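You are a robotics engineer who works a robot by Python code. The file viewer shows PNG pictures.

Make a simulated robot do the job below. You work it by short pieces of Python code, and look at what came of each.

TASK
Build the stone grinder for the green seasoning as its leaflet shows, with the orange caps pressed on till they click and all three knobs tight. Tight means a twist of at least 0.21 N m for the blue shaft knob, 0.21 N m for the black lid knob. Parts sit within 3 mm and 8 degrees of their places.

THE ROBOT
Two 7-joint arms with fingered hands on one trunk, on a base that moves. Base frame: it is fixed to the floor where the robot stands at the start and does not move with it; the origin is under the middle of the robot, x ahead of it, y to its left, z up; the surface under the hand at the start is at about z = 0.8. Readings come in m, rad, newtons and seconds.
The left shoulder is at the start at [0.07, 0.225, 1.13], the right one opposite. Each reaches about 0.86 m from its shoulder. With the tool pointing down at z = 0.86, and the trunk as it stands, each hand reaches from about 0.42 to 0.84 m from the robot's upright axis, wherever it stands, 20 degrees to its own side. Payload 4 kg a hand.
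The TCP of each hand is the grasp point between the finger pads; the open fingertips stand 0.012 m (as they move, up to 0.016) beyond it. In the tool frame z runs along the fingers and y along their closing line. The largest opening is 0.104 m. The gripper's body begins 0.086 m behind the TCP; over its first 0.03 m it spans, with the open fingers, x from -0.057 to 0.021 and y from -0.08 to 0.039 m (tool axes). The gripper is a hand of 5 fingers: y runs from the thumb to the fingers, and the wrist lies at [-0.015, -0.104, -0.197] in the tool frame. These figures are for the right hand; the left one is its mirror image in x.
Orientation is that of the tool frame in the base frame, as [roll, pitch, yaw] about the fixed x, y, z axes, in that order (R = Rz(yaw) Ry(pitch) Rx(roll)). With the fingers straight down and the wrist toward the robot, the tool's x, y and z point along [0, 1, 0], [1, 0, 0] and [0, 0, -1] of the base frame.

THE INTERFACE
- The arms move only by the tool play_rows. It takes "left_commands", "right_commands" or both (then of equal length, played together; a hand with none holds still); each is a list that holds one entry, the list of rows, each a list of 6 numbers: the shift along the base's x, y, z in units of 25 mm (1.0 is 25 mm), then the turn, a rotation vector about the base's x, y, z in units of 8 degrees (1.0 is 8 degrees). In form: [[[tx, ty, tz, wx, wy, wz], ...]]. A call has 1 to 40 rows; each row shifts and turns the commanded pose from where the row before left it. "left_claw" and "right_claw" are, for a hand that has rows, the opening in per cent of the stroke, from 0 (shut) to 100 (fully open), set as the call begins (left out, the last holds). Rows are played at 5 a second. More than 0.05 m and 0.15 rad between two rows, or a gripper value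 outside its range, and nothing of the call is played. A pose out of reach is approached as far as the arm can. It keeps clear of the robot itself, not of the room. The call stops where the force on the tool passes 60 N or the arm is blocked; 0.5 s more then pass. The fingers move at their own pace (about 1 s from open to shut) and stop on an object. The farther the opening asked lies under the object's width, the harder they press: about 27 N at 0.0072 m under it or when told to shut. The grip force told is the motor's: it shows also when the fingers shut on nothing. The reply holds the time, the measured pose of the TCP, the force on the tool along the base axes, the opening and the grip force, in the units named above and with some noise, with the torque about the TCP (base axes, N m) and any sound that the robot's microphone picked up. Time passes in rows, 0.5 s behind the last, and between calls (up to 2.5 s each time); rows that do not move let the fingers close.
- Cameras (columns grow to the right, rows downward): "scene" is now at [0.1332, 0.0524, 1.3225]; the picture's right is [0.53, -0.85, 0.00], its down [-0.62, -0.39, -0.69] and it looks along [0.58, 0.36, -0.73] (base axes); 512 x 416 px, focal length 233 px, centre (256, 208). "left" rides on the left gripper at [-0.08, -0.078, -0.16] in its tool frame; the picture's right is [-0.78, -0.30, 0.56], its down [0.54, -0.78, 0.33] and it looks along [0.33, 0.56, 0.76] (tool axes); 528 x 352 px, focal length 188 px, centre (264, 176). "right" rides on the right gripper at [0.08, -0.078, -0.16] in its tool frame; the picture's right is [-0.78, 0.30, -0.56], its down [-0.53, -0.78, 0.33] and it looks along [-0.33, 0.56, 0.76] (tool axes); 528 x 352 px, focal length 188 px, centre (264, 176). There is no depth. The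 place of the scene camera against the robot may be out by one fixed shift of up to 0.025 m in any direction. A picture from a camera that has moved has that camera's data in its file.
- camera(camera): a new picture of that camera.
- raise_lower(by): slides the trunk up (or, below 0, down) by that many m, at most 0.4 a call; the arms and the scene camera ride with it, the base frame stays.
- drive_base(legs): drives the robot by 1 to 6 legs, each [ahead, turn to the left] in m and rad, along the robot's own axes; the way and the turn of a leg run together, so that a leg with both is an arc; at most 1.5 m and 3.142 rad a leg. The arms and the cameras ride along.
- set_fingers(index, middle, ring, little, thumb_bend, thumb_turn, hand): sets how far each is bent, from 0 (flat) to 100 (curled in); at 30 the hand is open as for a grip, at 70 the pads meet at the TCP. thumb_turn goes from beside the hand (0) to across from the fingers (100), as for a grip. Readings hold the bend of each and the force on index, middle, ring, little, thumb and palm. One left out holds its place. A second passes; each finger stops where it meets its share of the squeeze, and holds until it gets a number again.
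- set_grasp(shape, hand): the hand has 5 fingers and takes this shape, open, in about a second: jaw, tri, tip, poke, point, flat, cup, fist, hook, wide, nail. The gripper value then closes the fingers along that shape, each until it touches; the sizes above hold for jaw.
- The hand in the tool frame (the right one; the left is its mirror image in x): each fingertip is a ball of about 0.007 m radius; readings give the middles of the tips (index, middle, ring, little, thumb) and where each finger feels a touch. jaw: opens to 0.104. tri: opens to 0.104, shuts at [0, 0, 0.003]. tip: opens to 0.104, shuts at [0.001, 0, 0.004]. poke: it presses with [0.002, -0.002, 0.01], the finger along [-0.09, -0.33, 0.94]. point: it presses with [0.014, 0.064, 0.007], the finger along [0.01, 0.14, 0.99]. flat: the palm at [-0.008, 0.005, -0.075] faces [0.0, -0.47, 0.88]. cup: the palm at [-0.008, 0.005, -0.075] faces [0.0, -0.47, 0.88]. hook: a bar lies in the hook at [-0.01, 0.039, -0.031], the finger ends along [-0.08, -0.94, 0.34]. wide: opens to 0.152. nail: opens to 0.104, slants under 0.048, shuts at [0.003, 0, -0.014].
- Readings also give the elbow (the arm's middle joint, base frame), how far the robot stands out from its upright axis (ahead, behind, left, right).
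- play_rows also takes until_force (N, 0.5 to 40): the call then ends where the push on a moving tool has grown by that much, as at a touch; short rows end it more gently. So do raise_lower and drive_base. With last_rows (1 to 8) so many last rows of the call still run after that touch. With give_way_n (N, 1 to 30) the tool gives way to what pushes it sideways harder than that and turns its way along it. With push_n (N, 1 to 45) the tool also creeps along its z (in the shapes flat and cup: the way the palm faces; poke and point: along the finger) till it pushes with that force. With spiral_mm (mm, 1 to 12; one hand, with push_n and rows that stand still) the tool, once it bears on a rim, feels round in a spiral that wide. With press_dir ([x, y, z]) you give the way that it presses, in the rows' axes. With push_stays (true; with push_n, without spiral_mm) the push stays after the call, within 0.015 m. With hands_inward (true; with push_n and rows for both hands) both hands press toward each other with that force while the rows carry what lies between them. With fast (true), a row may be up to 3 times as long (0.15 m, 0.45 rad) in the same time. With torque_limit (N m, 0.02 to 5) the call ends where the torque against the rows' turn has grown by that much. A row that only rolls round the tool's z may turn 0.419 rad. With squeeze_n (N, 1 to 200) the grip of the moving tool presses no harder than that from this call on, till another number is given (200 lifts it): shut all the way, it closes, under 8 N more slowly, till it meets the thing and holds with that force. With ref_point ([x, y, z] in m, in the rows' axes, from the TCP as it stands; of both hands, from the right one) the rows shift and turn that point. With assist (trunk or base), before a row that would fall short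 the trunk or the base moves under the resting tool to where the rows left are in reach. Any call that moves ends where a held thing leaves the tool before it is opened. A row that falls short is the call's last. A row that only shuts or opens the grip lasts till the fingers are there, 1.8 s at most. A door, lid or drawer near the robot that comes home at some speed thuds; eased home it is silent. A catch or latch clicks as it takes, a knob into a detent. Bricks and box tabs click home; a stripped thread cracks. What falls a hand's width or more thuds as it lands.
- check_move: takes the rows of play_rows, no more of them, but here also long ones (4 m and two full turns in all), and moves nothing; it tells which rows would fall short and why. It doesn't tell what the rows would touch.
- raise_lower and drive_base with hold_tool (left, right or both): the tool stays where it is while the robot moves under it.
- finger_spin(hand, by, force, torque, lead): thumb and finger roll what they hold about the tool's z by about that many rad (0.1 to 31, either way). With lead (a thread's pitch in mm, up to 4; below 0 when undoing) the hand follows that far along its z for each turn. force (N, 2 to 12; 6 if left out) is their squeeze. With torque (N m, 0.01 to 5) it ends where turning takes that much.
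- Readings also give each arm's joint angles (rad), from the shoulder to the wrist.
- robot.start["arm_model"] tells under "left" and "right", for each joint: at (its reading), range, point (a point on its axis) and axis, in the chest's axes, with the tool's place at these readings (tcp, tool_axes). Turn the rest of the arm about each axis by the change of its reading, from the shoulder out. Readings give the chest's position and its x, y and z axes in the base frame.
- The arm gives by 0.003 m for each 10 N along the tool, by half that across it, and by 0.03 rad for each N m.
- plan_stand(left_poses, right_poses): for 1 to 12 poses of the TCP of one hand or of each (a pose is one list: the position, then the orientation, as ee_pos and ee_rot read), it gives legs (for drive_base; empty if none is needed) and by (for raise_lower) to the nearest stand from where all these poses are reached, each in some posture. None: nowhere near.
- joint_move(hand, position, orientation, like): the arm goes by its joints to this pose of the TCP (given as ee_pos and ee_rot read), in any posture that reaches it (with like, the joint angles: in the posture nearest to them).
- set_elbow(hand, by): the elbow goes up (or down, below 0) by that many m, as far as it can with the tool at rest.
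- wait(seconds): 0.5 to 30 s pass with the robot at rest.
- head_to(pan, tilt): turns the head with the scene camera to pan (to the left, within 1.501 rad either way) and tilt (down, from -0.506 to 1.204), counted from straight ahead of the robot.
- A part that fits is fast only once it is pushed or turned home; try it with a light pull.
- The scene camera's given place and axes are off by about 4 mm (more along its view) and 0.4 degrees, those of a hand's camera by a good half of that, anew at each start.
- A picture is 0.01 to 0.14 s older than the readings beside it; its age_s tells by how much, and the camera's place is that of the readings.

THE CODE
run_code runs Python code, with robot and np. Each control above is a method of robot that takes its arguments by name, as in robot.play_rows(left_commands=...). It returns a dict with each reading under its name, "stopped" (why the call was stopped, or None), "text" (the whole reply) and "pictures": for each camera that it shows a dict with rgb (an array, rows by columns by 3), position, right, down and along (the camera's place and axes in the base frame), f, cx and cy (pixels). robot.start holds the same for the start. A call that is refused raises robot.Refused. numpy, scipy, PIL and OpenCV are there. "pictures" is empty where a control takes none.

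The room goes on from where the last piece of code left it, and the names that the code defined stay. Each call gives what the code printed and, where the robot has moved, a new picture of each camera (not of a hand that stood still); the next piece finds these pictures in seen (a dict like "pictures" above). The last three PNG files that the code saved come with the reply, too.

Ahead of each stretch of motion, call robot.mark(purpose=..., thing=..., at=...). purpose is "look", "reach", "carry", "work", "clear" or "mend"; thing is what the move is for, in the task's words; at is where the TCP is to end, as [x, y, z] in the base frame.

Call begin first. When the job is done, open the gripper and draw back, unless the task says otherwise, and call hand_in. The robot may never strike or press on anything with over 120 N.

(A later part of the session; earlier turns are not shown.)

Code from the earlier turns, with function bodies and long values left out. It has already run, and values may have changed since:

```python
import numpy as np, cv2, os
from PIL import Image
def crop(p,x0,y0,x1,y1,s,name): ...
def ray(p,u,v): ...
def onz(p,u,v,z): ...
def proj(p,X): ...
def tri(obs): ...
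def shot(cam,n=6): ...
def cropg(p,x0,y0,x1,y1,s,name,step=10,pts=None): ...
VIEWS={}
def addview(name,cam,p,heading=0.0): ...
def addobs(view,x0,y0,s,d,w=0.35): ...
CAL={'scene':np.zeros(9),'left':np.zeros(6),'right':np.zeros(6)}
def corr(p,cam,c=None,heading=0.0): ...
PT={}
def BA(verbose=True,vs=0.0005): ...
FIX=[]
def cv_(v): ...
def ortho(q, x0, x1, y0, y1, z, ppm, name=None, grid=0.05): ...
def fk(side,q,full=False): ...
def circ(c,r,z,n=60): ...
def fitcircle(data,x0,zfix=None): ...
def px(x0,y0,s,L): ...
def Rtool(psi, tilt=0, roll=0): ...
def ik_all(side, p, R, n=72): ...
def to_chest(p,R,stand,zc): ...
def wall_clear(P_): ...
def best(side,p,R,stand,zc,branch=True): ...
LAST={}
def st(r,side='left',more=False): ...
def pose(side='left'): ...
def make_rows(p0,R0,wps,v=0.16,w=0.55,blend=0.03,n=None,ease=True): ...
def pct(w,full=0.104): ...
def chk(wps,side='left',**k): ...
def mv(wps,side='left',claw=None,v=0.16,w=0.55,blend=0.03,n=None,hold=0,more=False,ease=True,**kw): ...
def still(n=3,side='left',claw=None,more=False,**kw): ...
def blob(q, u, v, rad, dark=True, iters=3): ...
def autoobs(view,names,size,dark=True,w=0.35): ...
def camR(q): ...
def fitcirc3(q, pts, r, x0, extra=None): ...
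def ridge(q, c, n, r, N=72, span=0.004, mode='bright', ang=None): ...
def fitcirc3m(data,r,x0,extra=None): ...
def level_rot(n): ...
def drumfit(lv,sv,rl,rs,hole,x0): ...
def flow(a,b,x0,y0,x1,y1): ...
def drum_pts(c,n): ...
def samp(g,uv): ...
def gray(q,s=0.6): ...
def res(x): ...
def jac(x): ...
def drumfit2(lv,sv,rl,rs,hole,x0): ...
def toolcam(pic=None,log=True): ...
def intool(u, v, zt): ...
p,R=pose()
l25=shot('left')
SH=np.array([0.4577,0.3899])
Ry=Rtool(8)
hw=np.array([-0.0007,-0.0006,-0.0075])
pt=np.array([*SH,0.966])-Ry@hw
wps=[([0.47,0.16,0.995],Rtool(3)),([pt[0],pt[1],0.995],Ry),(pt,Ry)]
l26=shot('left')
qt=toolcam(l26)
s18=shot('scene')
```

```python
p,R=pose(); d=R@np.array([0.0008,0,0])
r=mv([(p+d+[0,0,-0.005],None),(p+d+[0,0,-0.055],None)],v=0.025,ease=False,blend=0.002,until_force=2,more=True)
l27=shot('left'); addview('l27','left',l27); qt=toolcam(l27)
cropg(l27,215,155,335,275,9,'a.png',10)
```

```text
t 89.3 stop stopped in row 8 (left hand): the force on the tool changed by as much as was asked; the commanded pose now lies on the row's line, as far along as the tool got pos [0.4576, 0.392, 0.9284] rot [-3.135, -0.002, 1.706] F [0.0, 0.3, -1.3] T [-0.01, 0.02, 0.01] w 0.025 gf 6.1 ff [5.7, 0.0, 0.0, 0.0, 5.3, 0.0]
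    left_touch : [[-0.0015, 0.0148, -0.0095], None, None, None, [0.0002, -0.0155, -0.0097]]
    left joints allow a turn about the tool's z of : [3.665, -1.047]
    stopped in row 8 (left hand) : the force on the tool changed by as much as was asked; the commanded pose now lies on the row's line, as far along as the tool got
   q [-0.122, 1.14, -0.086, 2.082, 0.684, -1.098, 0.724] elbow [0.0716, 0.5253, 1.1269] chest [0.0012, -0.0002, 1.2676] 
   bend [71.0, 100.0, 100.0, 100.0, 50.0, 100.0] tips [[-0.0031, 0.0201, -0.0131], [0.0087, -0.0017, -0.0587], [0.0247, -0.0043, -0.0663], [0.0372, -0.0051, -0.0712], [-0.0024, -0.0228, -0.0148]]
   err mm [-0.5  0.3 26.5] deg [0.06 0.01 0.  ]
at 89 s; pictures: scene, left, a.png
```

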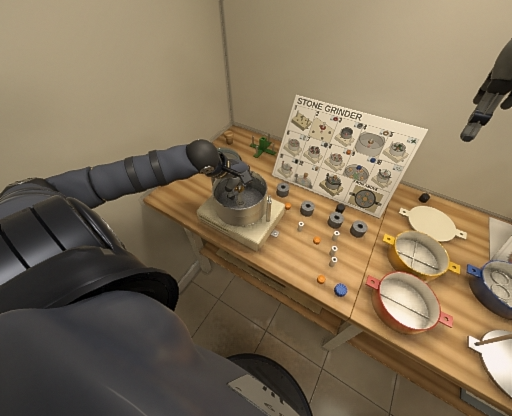

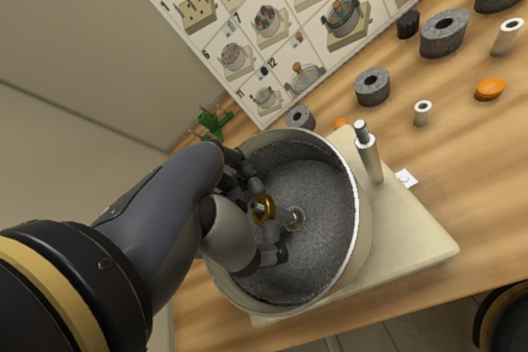

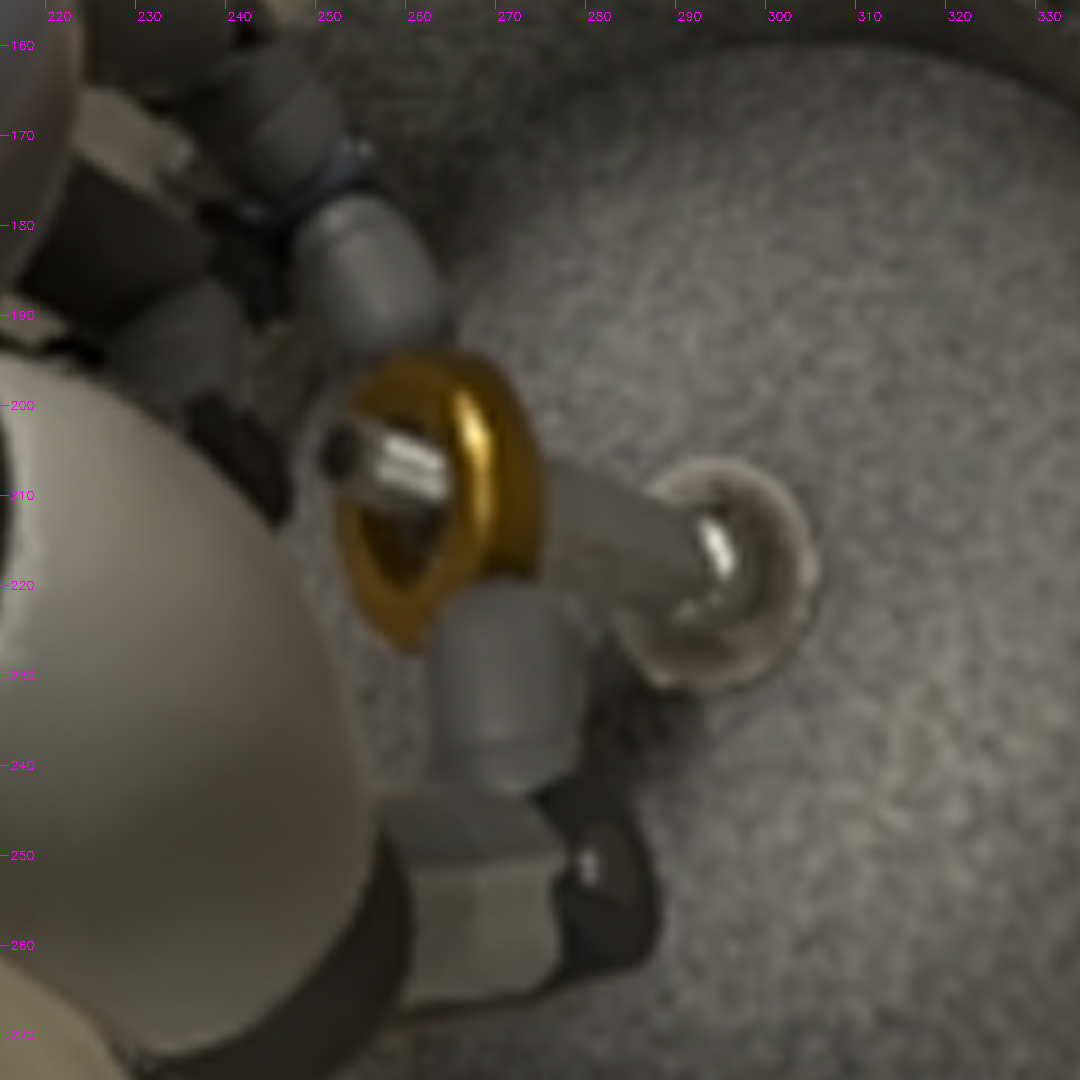

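```python
p,R=pose(); d=R@np.array([-0.002,0.0005,0])
r=mv([(p+d,None),(p+d+[0,0,-0.004],None)],v=0.012,ease=False,blend=0.0005,until_force=2.5)
l28=shot('left'); a=cropg(l28,235,175,325,255,8,None,10)
robot.mark(purpose="clear",thing="yellow washer",at=[0.458,0.39,1.0])
r=still(2,claw=pct(0.042))
l29=shot('left'); addview('l29','left',l29); b=cropg(l29,235,175,325,255,8,None,10)
Image.fromarray(np.hstack([a,b])).save('a.png')
s19=shot('scene'); cropg(s19,215,170,265,220,20,'b.png',10)
```

```text
t 90.2 stop None pos [0.4589, 0.3905, 0.9272] rot [-3.136, -0.001, 1.708] F [1.8, -1.5, 0.2] T [-0.02, -0.02, 0.01] w 0.025 gf 6.1 ff [7.1, 0.0, 0.1, 0.0, 4.5, 0.0]
    left_touch : [[-0.0002, 0.0145, -0.0091], None, None, None, [-0.0002, -0.0158, -0.0112]]
    left joints allow a turn about the tool's z of : [3.665, -1.047]
   err mm [0.5 0.4 2.8] deg [-0.05 -0.06  0.11]
t 92.0 stop None pos [0.459, 0.3928, 0.9281] rot [-3.14, -0.002, 1.707] F [0.2, 2.8, 1.4] T [-0.12, 0.01, -0.01] w 0.0421 gf 0.0 ff [0.0, 2.1, 0.0, 0.0, 0.0, 0.0]
    left_mean force : [0.12, 1.45, 2.05]
    left_touch : [None, [0.0041, 0.0022, -0.0284], None, None, None]
    right_mean force : [-0.05, -0.2, 0.04]
    left joints allow a turn about the tool's z of : [3.665, -1.047]
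at 92 s; pictures: scene, left, a.png, b.png
```

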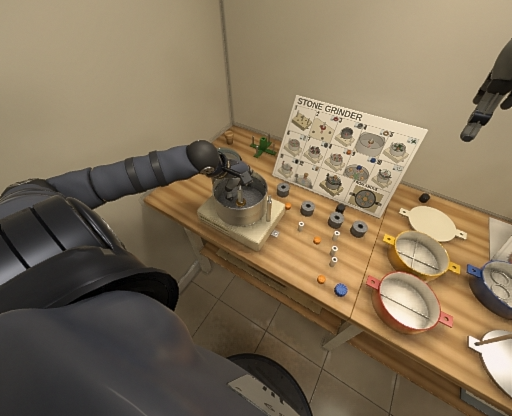

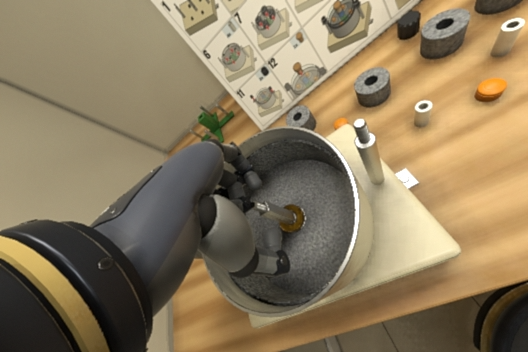

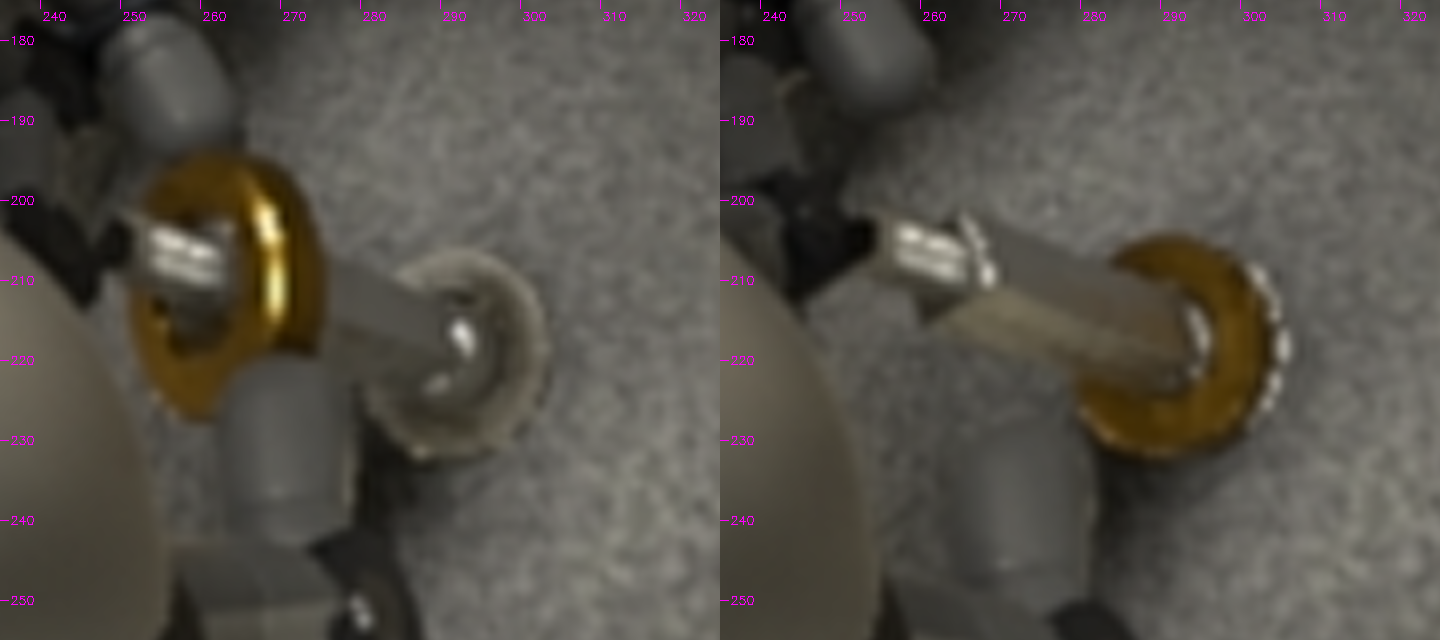

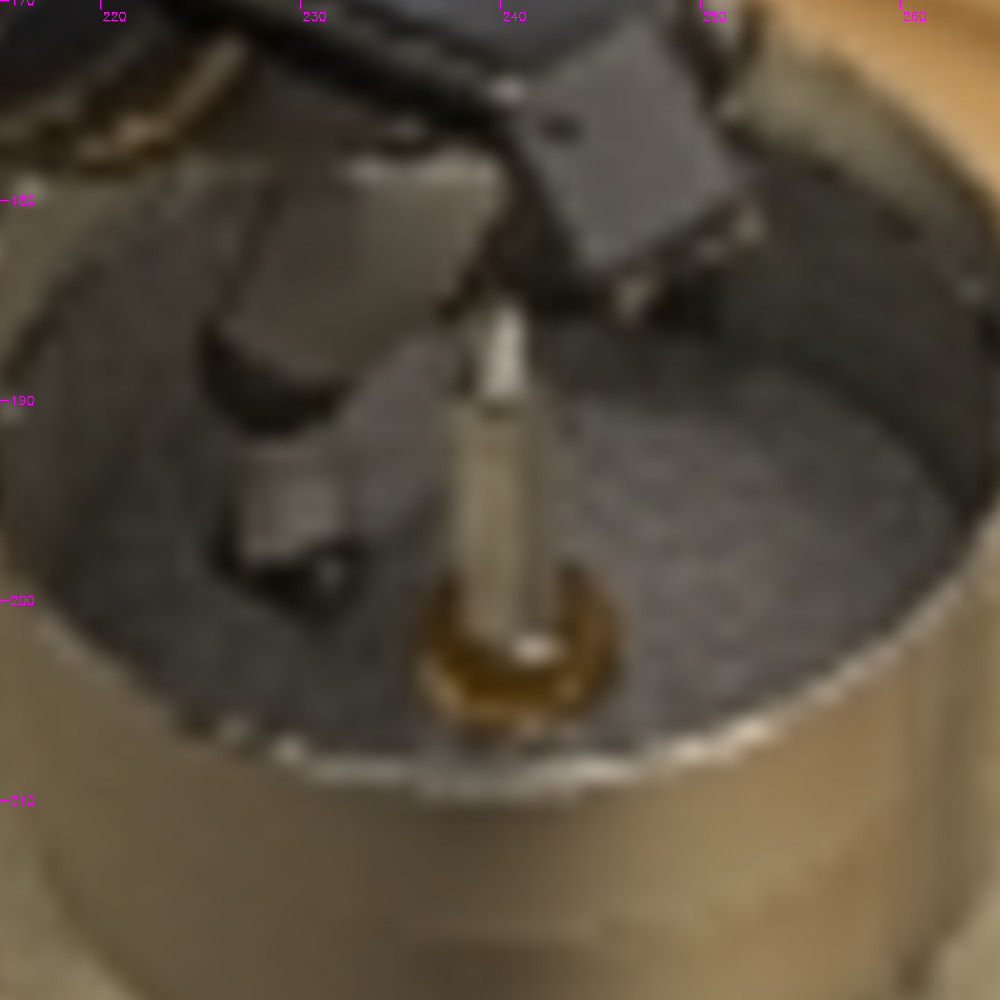

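```python
p,R=pose()
r=mv([(p+[0,0.001,0.04],None),(p+[0.03,0.04,0.085],Rtool(8.3))],v=0.14)
l30=shot('left'); addview('l30','left',l30); toolcam(l30)
robot.mark(purpose="reach",thing="green spider",at=[0.798,0.569,0.846])
r=st(robot.set_grasp(shape='tri',hand='left'))
r=st(robot.drive_base(legs=[[0.14,0.0]]),more=True); print(r['robot x, y, heading'],r['chest axes'])
l31=shot('left'); addview('l31','left',l31); toolcam(l31); s20=shot('scene'); addview('s20','scene',s20); r2=shot('right'); addview('r2','right',r2)
cropg(l30,285,205,365,285,12,'a.png',10,pts=proj(cv_('l30'),np.vstack([circ(SH,0.0155,0.879,30),circ(SH,0.0155,0.8745,30)])))
cropg(l31,0,0,528,352,2.5,'b.png',50,pts=proj(cv_('l31'),np.array(list(PT.values()))))
cropg(r2,0,0,528,352,2.5,'c.png',50,pts=proj(cv_('r2'),np.array(list(PT.values()))))
```

```text
t 93.6 stop None pos [0.4896, 0.43, 1.0109] rot [3.14, 0.006, 1.714] F [-0.2, -0.9, 0.2] T [0.03, 0.01, -0.03] w 0.0421 gf 0.1 ff [0.0, 0.0, 0.0, 0.1, 0.1, 0.0]
    left joints allow a turn about the tool's z of : [3.316, -2.269]
   err mm [ 0.6 -2.8 -2.2] deg [-0.33 -0.14 -0.09]
t 94.5 stop None pos [0.489, 0.4296, 1.0105] rot [3.14, 0.006, 1.714] F [-0.3, 0.6, -0.2] T [0.02, 0.0, 0.0] w 0.1015 gf 0.1 ff [0.1, 0.1, 0.0, 0.1, 0.1, 0.0]
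t 96.3 stop None pos [0.6307, 0.4307, 1.0095] rot [-3.142, 0.006, 1.714] F [0.3, -0.6, -0.3] T [-0.02, 0.0, 0.02] w 0.103 gf 0.1 ff [0.0, 0.1, 0.0, 0.0, 0.0, 0.0]
   q [0.042, 1.257, -0.021, 2.004, 0.937, -1.176, 0.614] elbow [0.2326, 0.5389, 1.1676] chest [0.1418, 0.0014, 1.2686] 
   bend [33.0, 30.0, 95.0, 96.0, 30.0, 97.0] tips [[-0.008, 0.0542, 0.0039], [0.0097, 0.0588, 0.0037], [0.0247, -0.0068, -0.0556], [0.036, -0.0076, -0.0627], [-0.0001, -0.0603, 0.0014]]
[0.1418, -0.001, -0.003] [[1.0, -0.0001, -0.0019], [0.0001, 1.0, -0.0003], [0.0019, 0.0003, 1.0]]
at 96 s; pictures: scene, right, left, a.png, b.png, c.png
```

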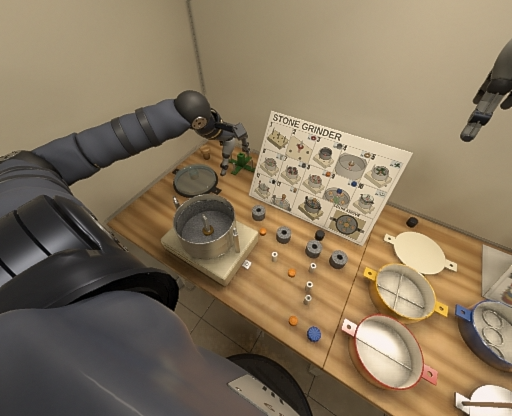

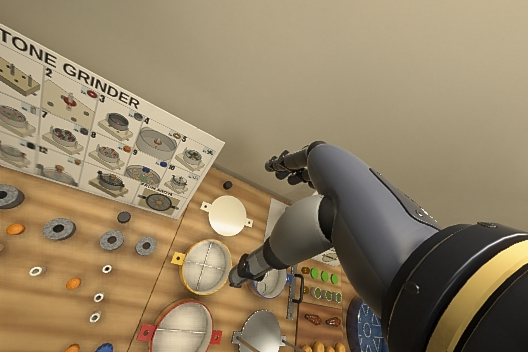

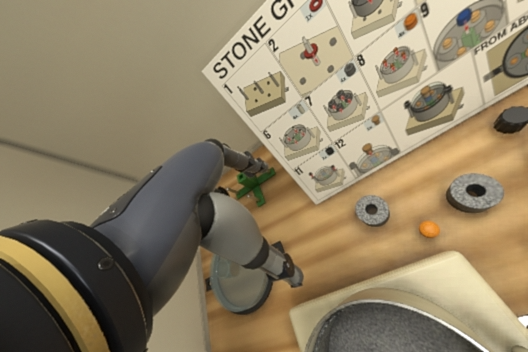

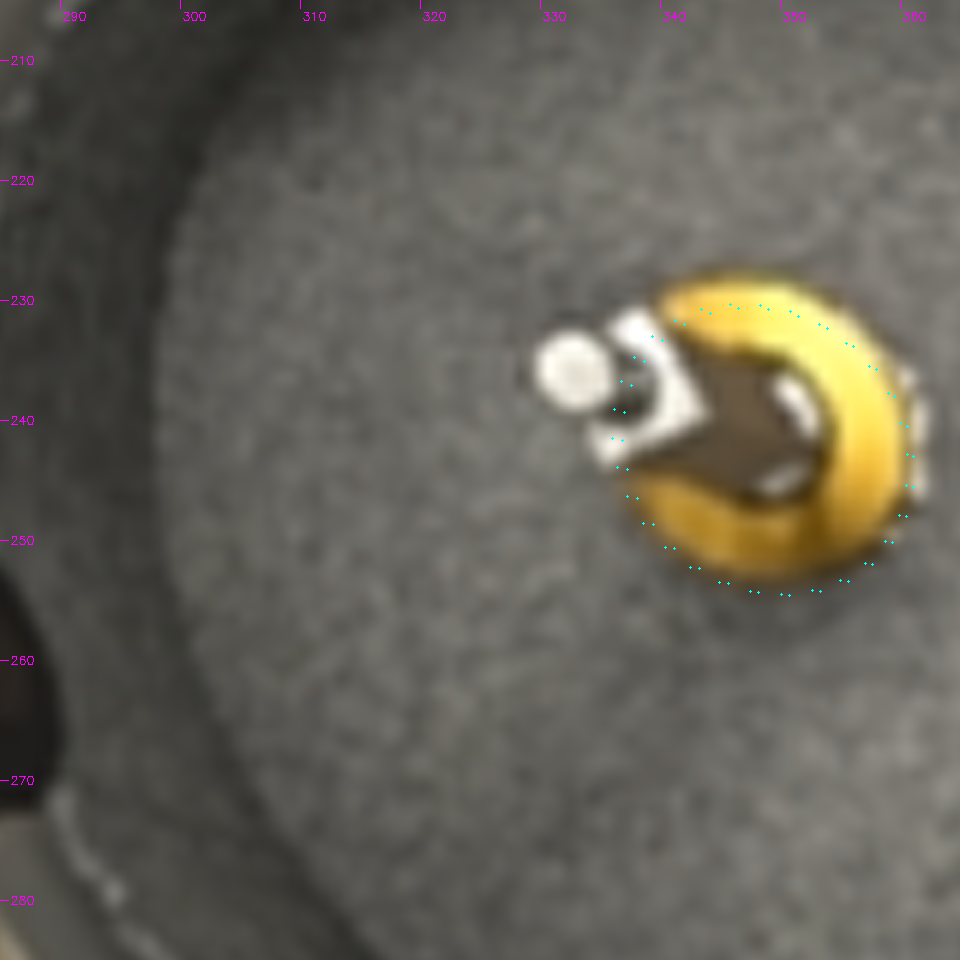

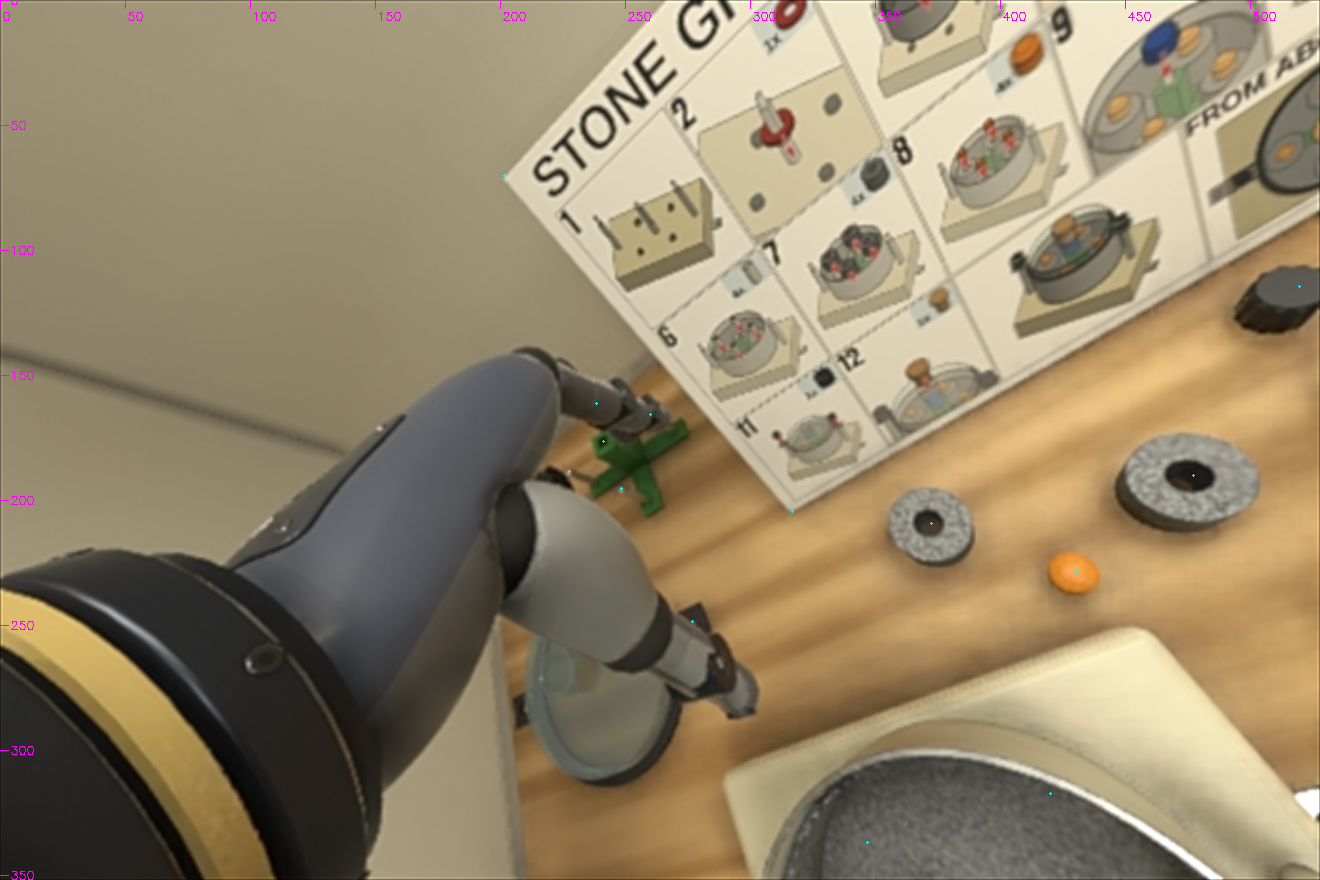

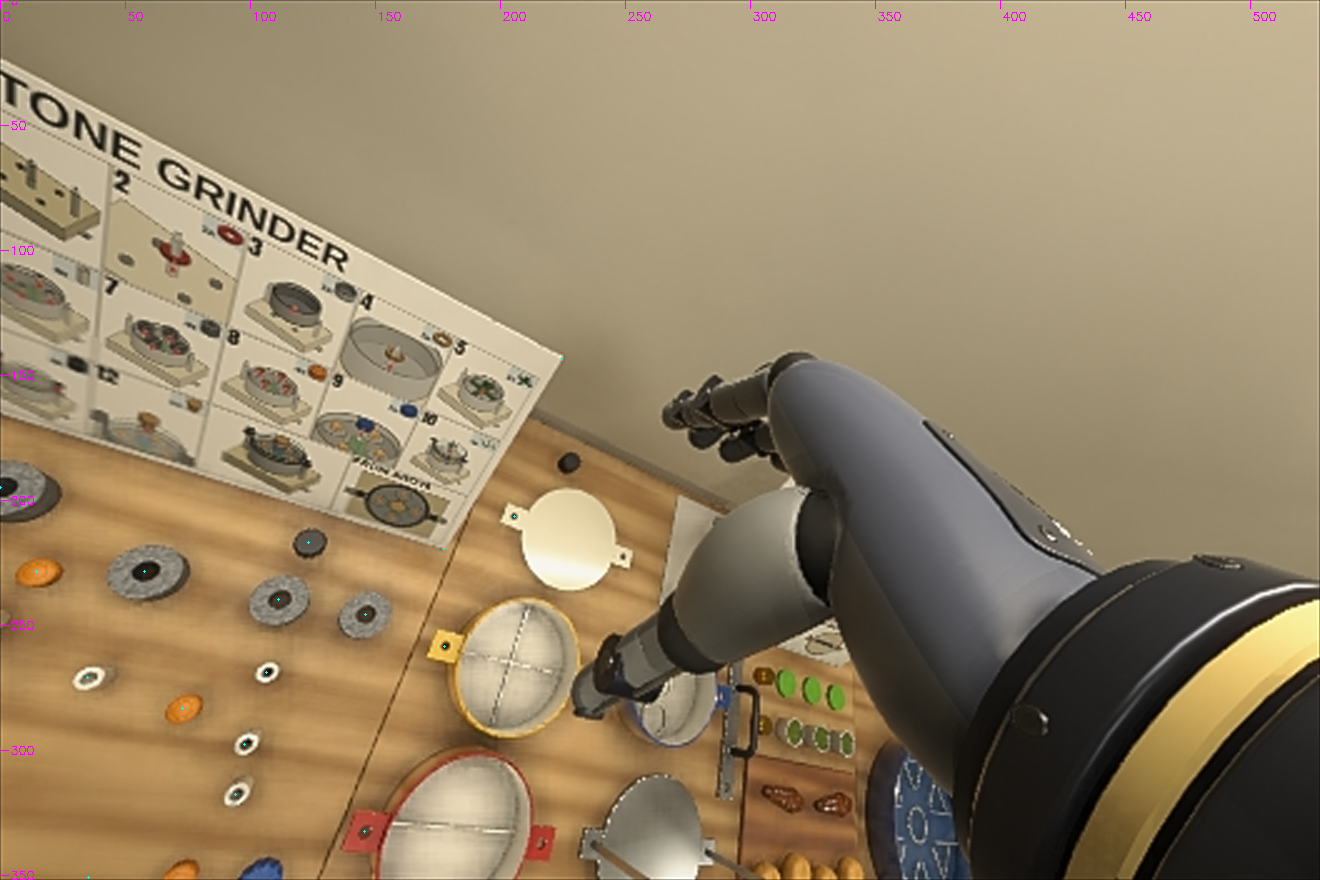

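```python
autoobs('l31',['st1','st2'],0.013); autoobs('r2',['st2','st3','st4'],0.013); autoobs('r2',['bush1','bush2','bush3','bush4'],0.007)
autoobs('s20',['st1','st2','st3','st4'],0.011)
addobs('l30',285,205,12,dict(shaft=(574,371)),0.3); autoobs('l30',['st1','st2'],0.013)
addobs('l31',0,0,2.5,dict(lfTL=(504,177),lfBL=(793,510)),0.6)
addobs('r2',0,0,2.5,dict(bk2=(569,460)),0.6); addobs('r0',190,110,5,dict(bk2=(348,156)),0.6); addobs('r1',200,120,5.5,dict(bk2=(228,203)),0.6); addobs('s1',140,130,6,dict(bk2=(161,270)),0.7)
BA(False); print(PT['shaft'],PT['bk2'],PT['spH'],VIEWS['l30']['d'],CAL)
sp=np.mean([PT[k] for k in('spN','spF','spL','spR')],0)[:2]; print(sp)
Rs=Rtool(8.2)
wps=[([*sp,0.975],Rs)]
chk(wps,v=0.18)
r=mv(wps,claw=pct(0.042),v=0.18)
r=st(robot.raise_lower(by=-0.085),more=True)
l32=shot('left'); addview('l32','left',l32); qt=toolcam(l32)
cropg(l32,220,130,380,290,7,'a.png',10,pts=proj(cv_('l32'),np.array([PT[k] for k in('spN','spF','spL','spR','spH')])))
cropg(l32,0,0,528,352,2.5,'b.png',50)
```

```text
st1 [371.5 209.2] [-1.  -0.1]; st2 [476.  190.5] [-1.4  0.1]; 
st2 [ 58.4 228.6] [0.5 0.1]; st3 [112.  239.9] [ 0.6 -0. ]; st4 [146.5 245.8] [ 0.4 -0. ]; 
bush1 [ 35.6 271.2] [0.7 0.1]; bush2 [107.1 268.9] [0.7 0.1]; bush3 [ 98.5 297.8] [0.5 0.1]; bush4 [ 94.8 317.9] [ 0.7 -0.1]; 
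st1 [258.7 210.1] [-0.1 -0.1]; st2 [284.2 232.4] [0.  0.1]; st3 [314.6 246.5] [0.1 0.1]; st4 [339.8 257.3] [0.2 0.3]; 
st1 [337.5 141.5] [ 0.4 -0.6]; st2 [411.3 114.4] [ 0.4 -0.9]; 
[0.4583 0.3888 0.9551] [ 0.9385 -0.0666  0.82  ] [0.7988 0.5689 0.8556] [-0.      0.0007  0.0001 -0.0008 -0.0006  0.    ] {'scene': array([ 0.0026,  0.0022, -0.0086,  0.0011,  0.0007,  0.007 ,  0.0042, -0.0089, -0.0038]), 'left': array([-0.001 ,  0.0002,  0.0056, -0.0024, -0.003 ,  0.0024]), 'right': array([-0.0001,  0.0022,  0.0047, -0.0014,  0.0037,  0.001 ])}
[0.7981 0.5689]
9 rows; every row is in reach
t 98.5 stop None pos [0.7961, 0.5683, 0.9762] rot [-3.139, 0.0, 1.713] F [0.3, -0.7, 0.0] T [0.0, -0.01, 0.0] w 0.0426 gf 0.0 ff [0.0, 0.1, 0.1, 0.1, 0.0, 0.0]
    left joints allow a turn about the tool's z of : [0.524, -1.571]
   err mm [-2.  -0.6  1.2] deg [-0.02  0.15 -0.05]
t 100.0 stop None pos [0.7968, 0.568, 0.8917] rot [3.141, 0.0, 1.714] F [-0.6, 0.1, -0.7] T [-0.01, 0.0, 0.03] w 0.0426 gf 0.0 ff [0.0, 0.0, 0.0, 0.1, 0.0, 0.0]
   q [0.901, 0.833, -0.386, 0.864, 0.918, -1.084, -0.171] elbow [0.3989, 0.4636, 1.0557] chest [0.1404, -0.0008, 1.1818] 
   bend [54.0, 54.0, 95.0, 96.0, 53.0, 100.0] tips [[-0.009, 0.0279, 0.0041], [0.0075, 0.0274, 0.0043], [0.0248, -0.0075, -0.055], [0.036, -0.0076, -0.0627], [0.0002, -0.0293, 0.0036]]
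at 100 s; pictures: scene, right, left, a.png, b.png
```

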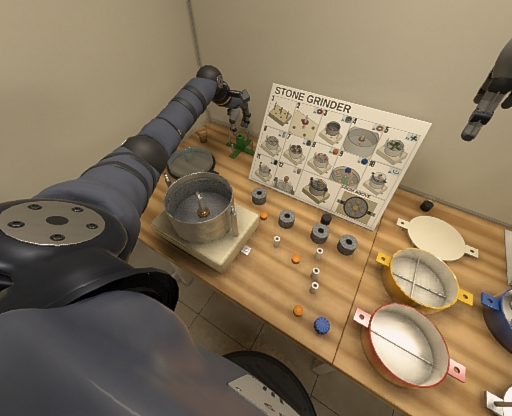

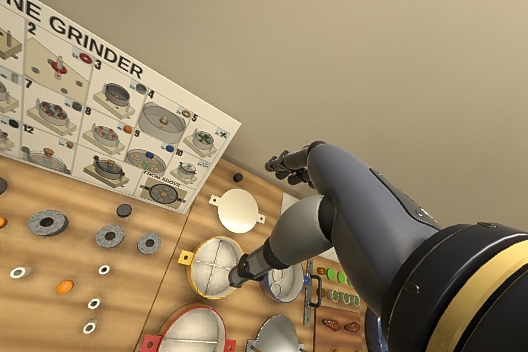

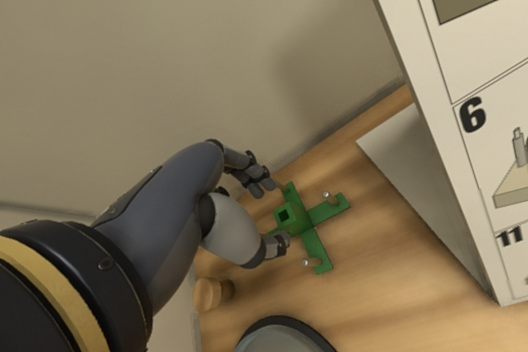

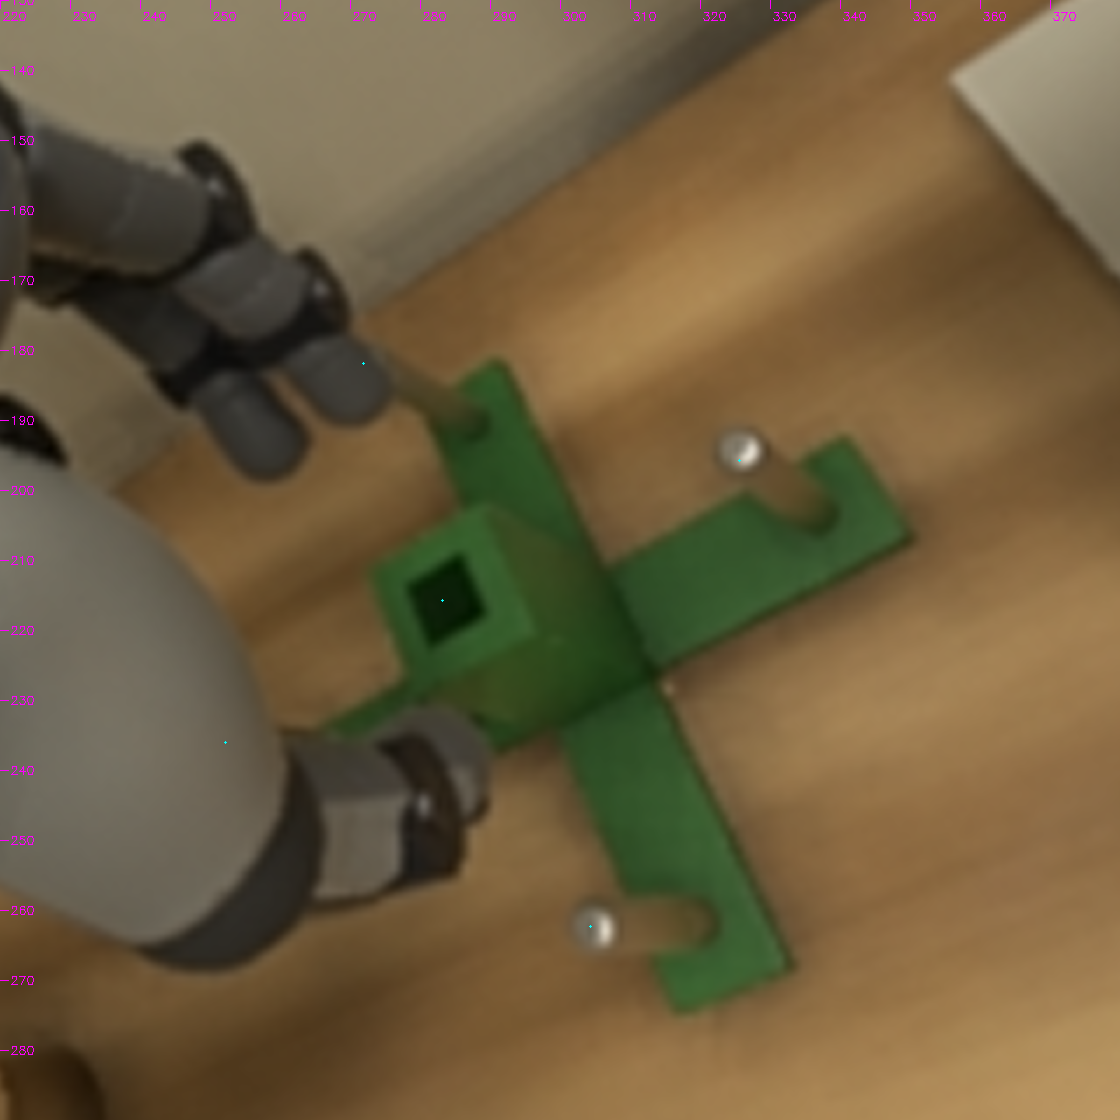

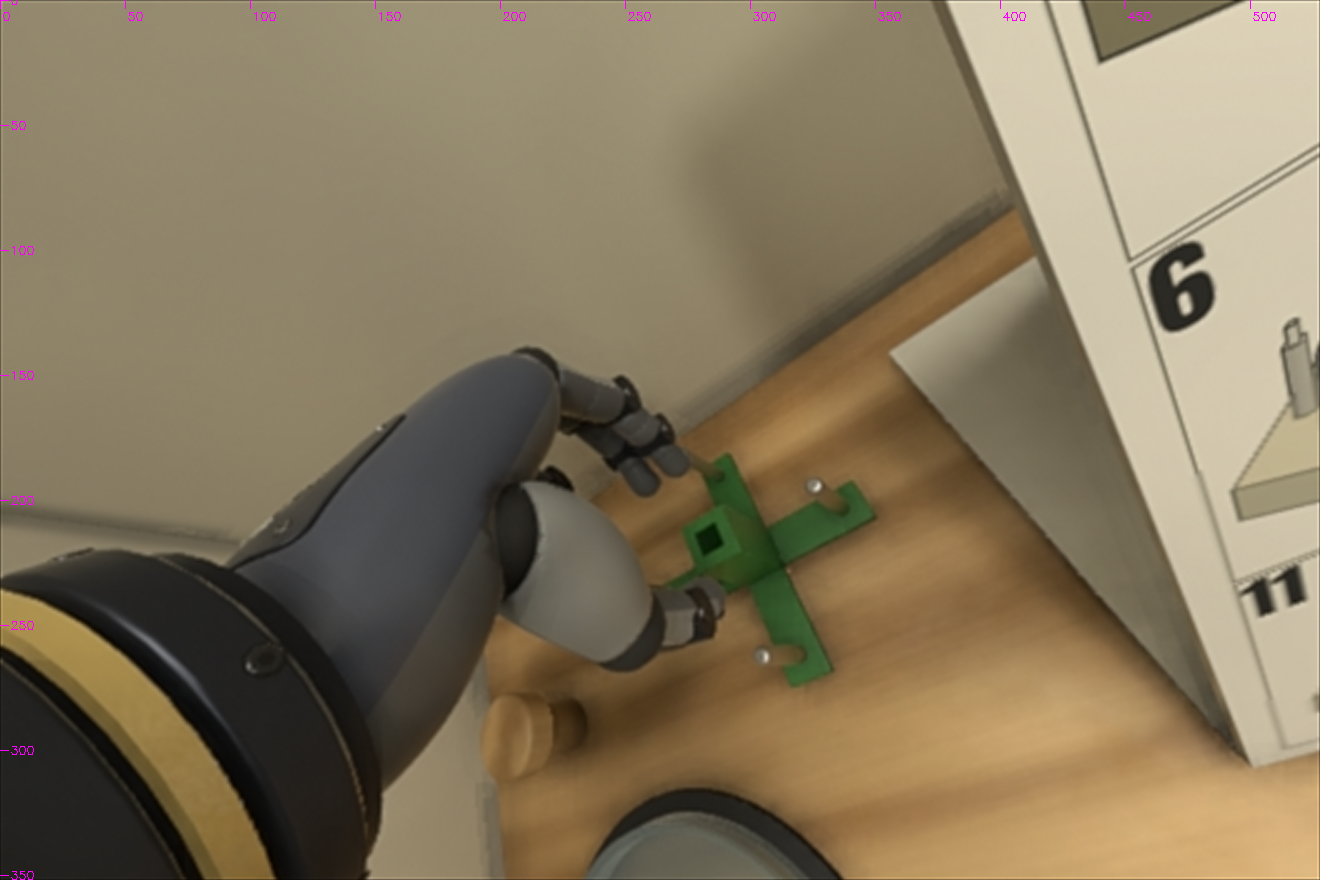

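```python
addobs('l32',220,130,7,dict(spH=(446,601),spN=(595,929),spR=(740,451)),0.3)
BA(False); q=cv_('l32'); print(PT['spH'],PT['spN'],PT['spR'],VIEWS['l32']['d'])
zt=PT['spH'][2]
def sq(C):
    C=np.array(C); E=np.roll(C,-1,0)-C
    print('centre',C.mean(0),'sides',np.linalg.norm(E,axis=1).round(4),'ang',((np.degrees(np.arctan2(E[:,1],E[:,0]))+45)%90-45).round(1))
sq([onz(q,220+u/7,130+v/7,zt) for u,v in[(462,552),(486,617),(430,650),(406,585)]])
C=[onz(q,220+u/7,130+v/7,zt) for u,v in[(370,571),(490,501),(537,632)]]; print(np.linalg.norm(C[0]-C[1]),np.linalg.norm(C[2]-C[1]))
print('arm ends',[onz(q,220+u/7,130+v/7,0.804) for u,v in[(846,436),(912,535),(792,965),(680,1012)]])
print('pin feet',onz(q,220+815/7,130+512/7,0.804),onz(q,220+697/7,130+922/7,0.804))
print('foot corner',onz(q,355.7,141.2,0.802),'wall',onz(q,300,160,0.80),onz(q,400,87,0.80))
p,R=pose(); X=intool(220+446/7,130+601/7,p[2]-zt); print('hub in tool',X)
d=R@np.array([X[0]+0.0003,X[1]+0.0008,0])
wps=[(p+d+[0,0,-0.015],None),(p+d+[0,0,0.846-p[2]],None)]
chk(wps)
```

```text
[0.7985 0.5684 0.8557] [0.747  0.5609 0.8491] [0.8059 0.5168 0.849 ] [-0.0002  0.0001  0.0001 -0.     -0.0001  0.0001]
centre [0.7986 0.5684 0.8557] sides [0.0117 0.0112 0.0119 0.0116] ang [6.  9.3 7.6 8.3]
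0.02498490809556328 0.02306240103549646
arm ends [array([0.8176, 0.5069, 0.804 ]), array([0.7969, 0.5035, 0.804 ]), array([0.7377, 0.5478, 0.804 ]), array([0.7346, 0.5688, 0.804 ])]
pin feet [0.8066 0.5171 0.804 ] [0.7471 0.5612 0.804 ]
foot corner [0.8765 0.4636 0.802 ] wall [0.8917 0.544  0.8   ] [0.9214 0.3879 0.8   ]
hub in tool [0.0001 0.0023 0.036 ]
4 rows; every row is in reach
at 100 s; pictures: scene
```

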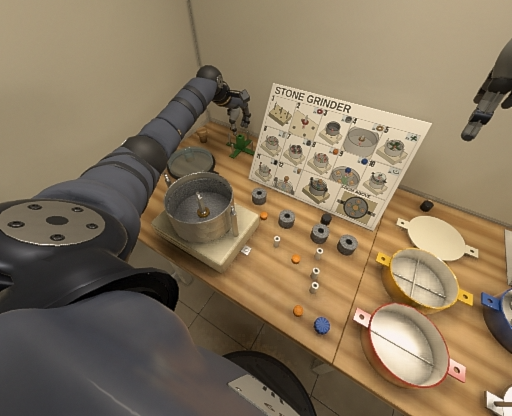

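```python
r=st(robot.set_elbow(hand='left',by=0.06),more=True)
p1,R1=pose()
r=mv([(p1+d+[0,0,-0.015],None),(p1+d+[0,0,0.846-p[2]],None)],v=0.07,blend=0.008,more=True)
l33=shot('left'); addview('l33','left',l33); qt=toolcam(l33)
cropg(l33,220,150,340,280,8,'a.png',10)
```

```text
t 101.5 stop None pos [0.796, 0.5693, 0.8913] rot [-3.14, -0.002, 1.717] F [0.0, 0.1, -0.1] T [0.01, 0.0, 0.01] w 0.0426 gf 0.1 ff [0.1, 0.0, 0.0, 0.1, 0.0, 0.0]
   q [1.169, 1.005, -1.133, 0.866, 1.375, -0.86, -0.045] elbow [0.389, 0.4951, 1.1146] chest [0.1404, 0.0002, 1.1813] 
   bend [54.0, 54.0, 95.0, 96.0, 53.0, 100.0] tips [[-0.009, 0.0279, 0.0041], [0.0075, 0.0274, 0.0043], [0.0248, -0.0075, -0.055], [0.036, -0.0076, -0.0627], [0.0002, -0.0293, 0.0036]]
t 103.0 stop None pos [0.7982, 0.5689, 0.8443] rot [-3.138, 0.0, 1.717] F [-0.6, -0.8, -0.5] T [0.0, -0.02, 0.01] w 0.0426 gf 0.0 ff [0.1, 0.4, 0.1, 0.1, 0.0, 0.0]
    left joints allow a turn about the tool's z of : [0.349, -1.396]
   q [1.096, 0.939, -1.108, 0.759, 1.4, -0.78, -0.115] elbow [0.4011, 0.4829, 1.0945] chest [0.1404, 0.0003, 1.1813] 
   bend [54.0, 54.0, 95.0, 96.0, 53.0, 100.0] tips [[-0.009, 0.0279, 0.0041], [0.0075, 0.0274, 0.0043], [0.0248, -0.0075, -0.055], [0.036, -0.0076, -0.0627], [0.0002, -0.0293, 0.0036]]
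   err mm [-0.9 -1.2 -1.3] deg [-0.13  0.1   0.  ]
at 103 s; pictures: scene, left, a.png
```

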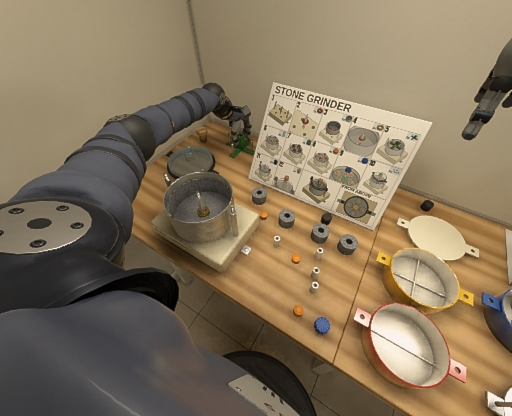

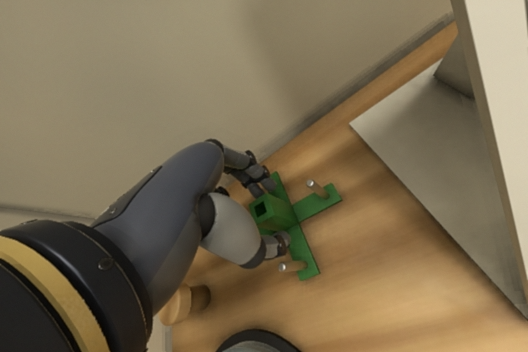

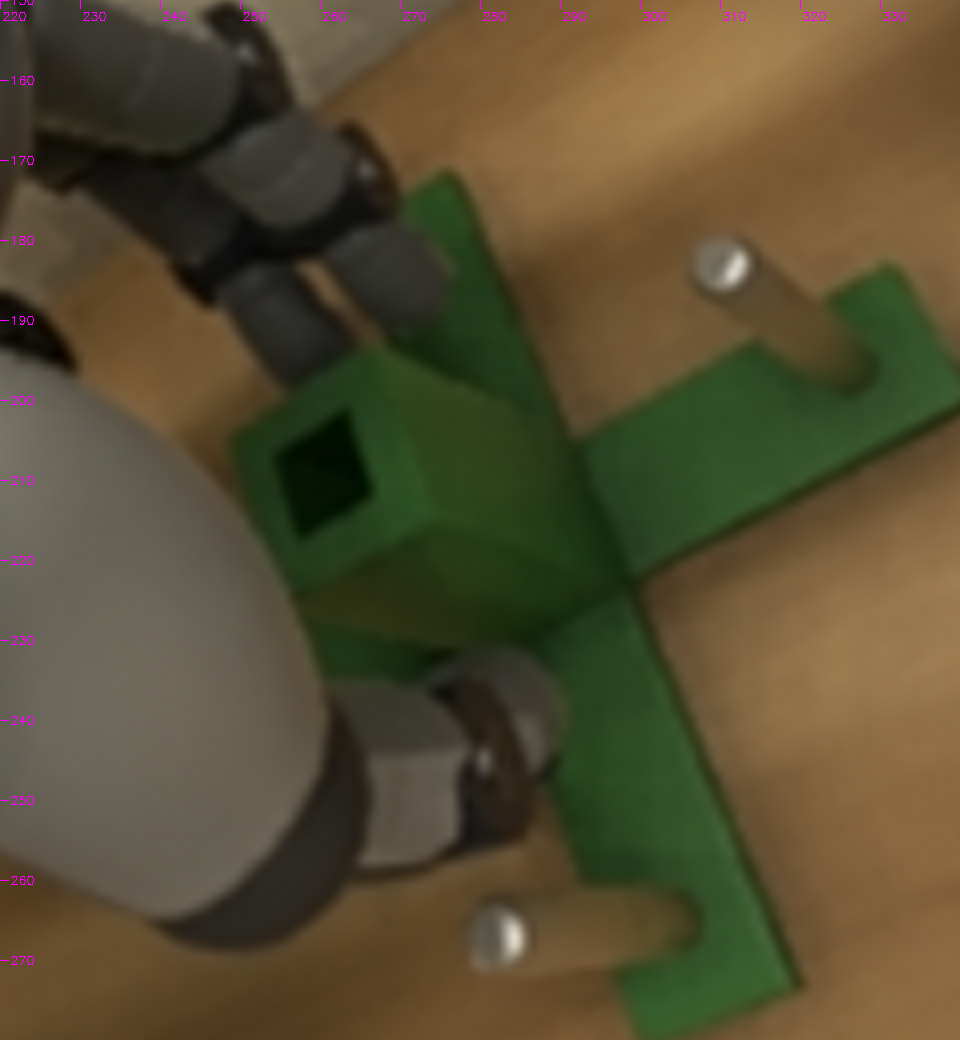

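```python
p,R=pose(); print('hub in tool',intool(220+324/8,150+475/8,p[2]-0.8557))
r=still(2,claw=0,squeeze_n=16,more=True)
l34=shot('left'); addview('l34','left',l34); toolcam(l34)
robot.mark(purpose="carry",thing="green spider",at=[0.458,0.39,0.922])
p,R=pose()
r=mv([(p+[-0.003,0,0.03],None),(p+[-0.03,0.0,0.10],None)],v=0.12,more=True)
l35=shot('left'); addview('l35','left',l35); toolcam(l35)
a=cropg(l34,230,150,350,290,5,None,10); b=cropg(l35,230,150,350,290,5,None,10); Image.fromarray(np.hstack([a,b])).save('a.png')
cropg(l33,330,0,528,200,5,'b.png',20)
```

```text
hub in tool [ 0.0001  0.0002 -0.0114]
t 104.9 stop None pos [0.7984, 0.5689, 0.8445] rot [-3.14, -0.002, 1.715] F [0.7, -0.3, 0.2] T [0.02, -0.01, 0.01] w 0.0181 gf 16.1 ff [7.6, 7.5, 0.0, 0.1, 14.9, 0.1]
    left_mean force : [-0.1, 0.04, -0.11]
    left_touch : [[-0.0092, 0.0105, 0.0043], [0.0075, 0.01, 0.004], None, None, [-0.0003, -0.014, 0.0025]]
    right_mean force : [0.25, -0.03, -0.1]
    left joints allow a turn about the tool's z of : [0.349, -1.396]
   q [1.096, 0.941, -1.108, 0.761, 1.4, -0.778, -0.115] elbow [0.4011, 0.4829, 1.0945] chest [0.1405, 0.0003, 1.1813] 
   bend [64.0, 64.0, 99.0, 100.0, 61.0, 100.0] tips [[-0.0093, 0.0143, 0.0035], [0.0079, 0.0151, 0.0037], [0.0247, -0.007, -0.0615], [0.0348, -0.0079, -0.0677], [0.0004, -0.0194, 0.0031]]
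t 106.7 stop None pos [0.7686, 0.5699, 0.9444] rot [-3.14, -0.002, 1.715] F [-0.1, 0.5, -1.3] T [0.01, -0.01, 0.0] w 0.018 gf 16.4 ff [7.4, 7.1, 0.1, 0.0, 14.6, 0.0]
    left_touch : [[-0.0084, 0.01, 0.0045], [0.0086, 0.0109, 0.0041], None, None, [-0.0005, -0.0138, 0.0033]]
    left joints allow a turn about the tool's z of : [0.698, -1.745]
   q [1.213, 1.14, -1.124, 1.072, 1.353, -0.96, 0.049] elbow [0.3576, 0.5174, 1.1359] chest [0.1406, 0.0008, 1.1817] 
   bend [64.0, 64.0, 100.0, 100.0, 61.0, 100.0] tips [[-0.0093, 0.0143, 0.0035], [0.0079, 0.0151, 0.0037], [0.0247, -0.0046, -0.0662], [0.0372, -0.006, -0.0696], [0.0004, -0.0194, 0.0031]]
   err mm [ 0.2  1.  -0.1] deg [0. 0. 0.]
at 107 s; pictures: scene, left, a.png, b.png
```

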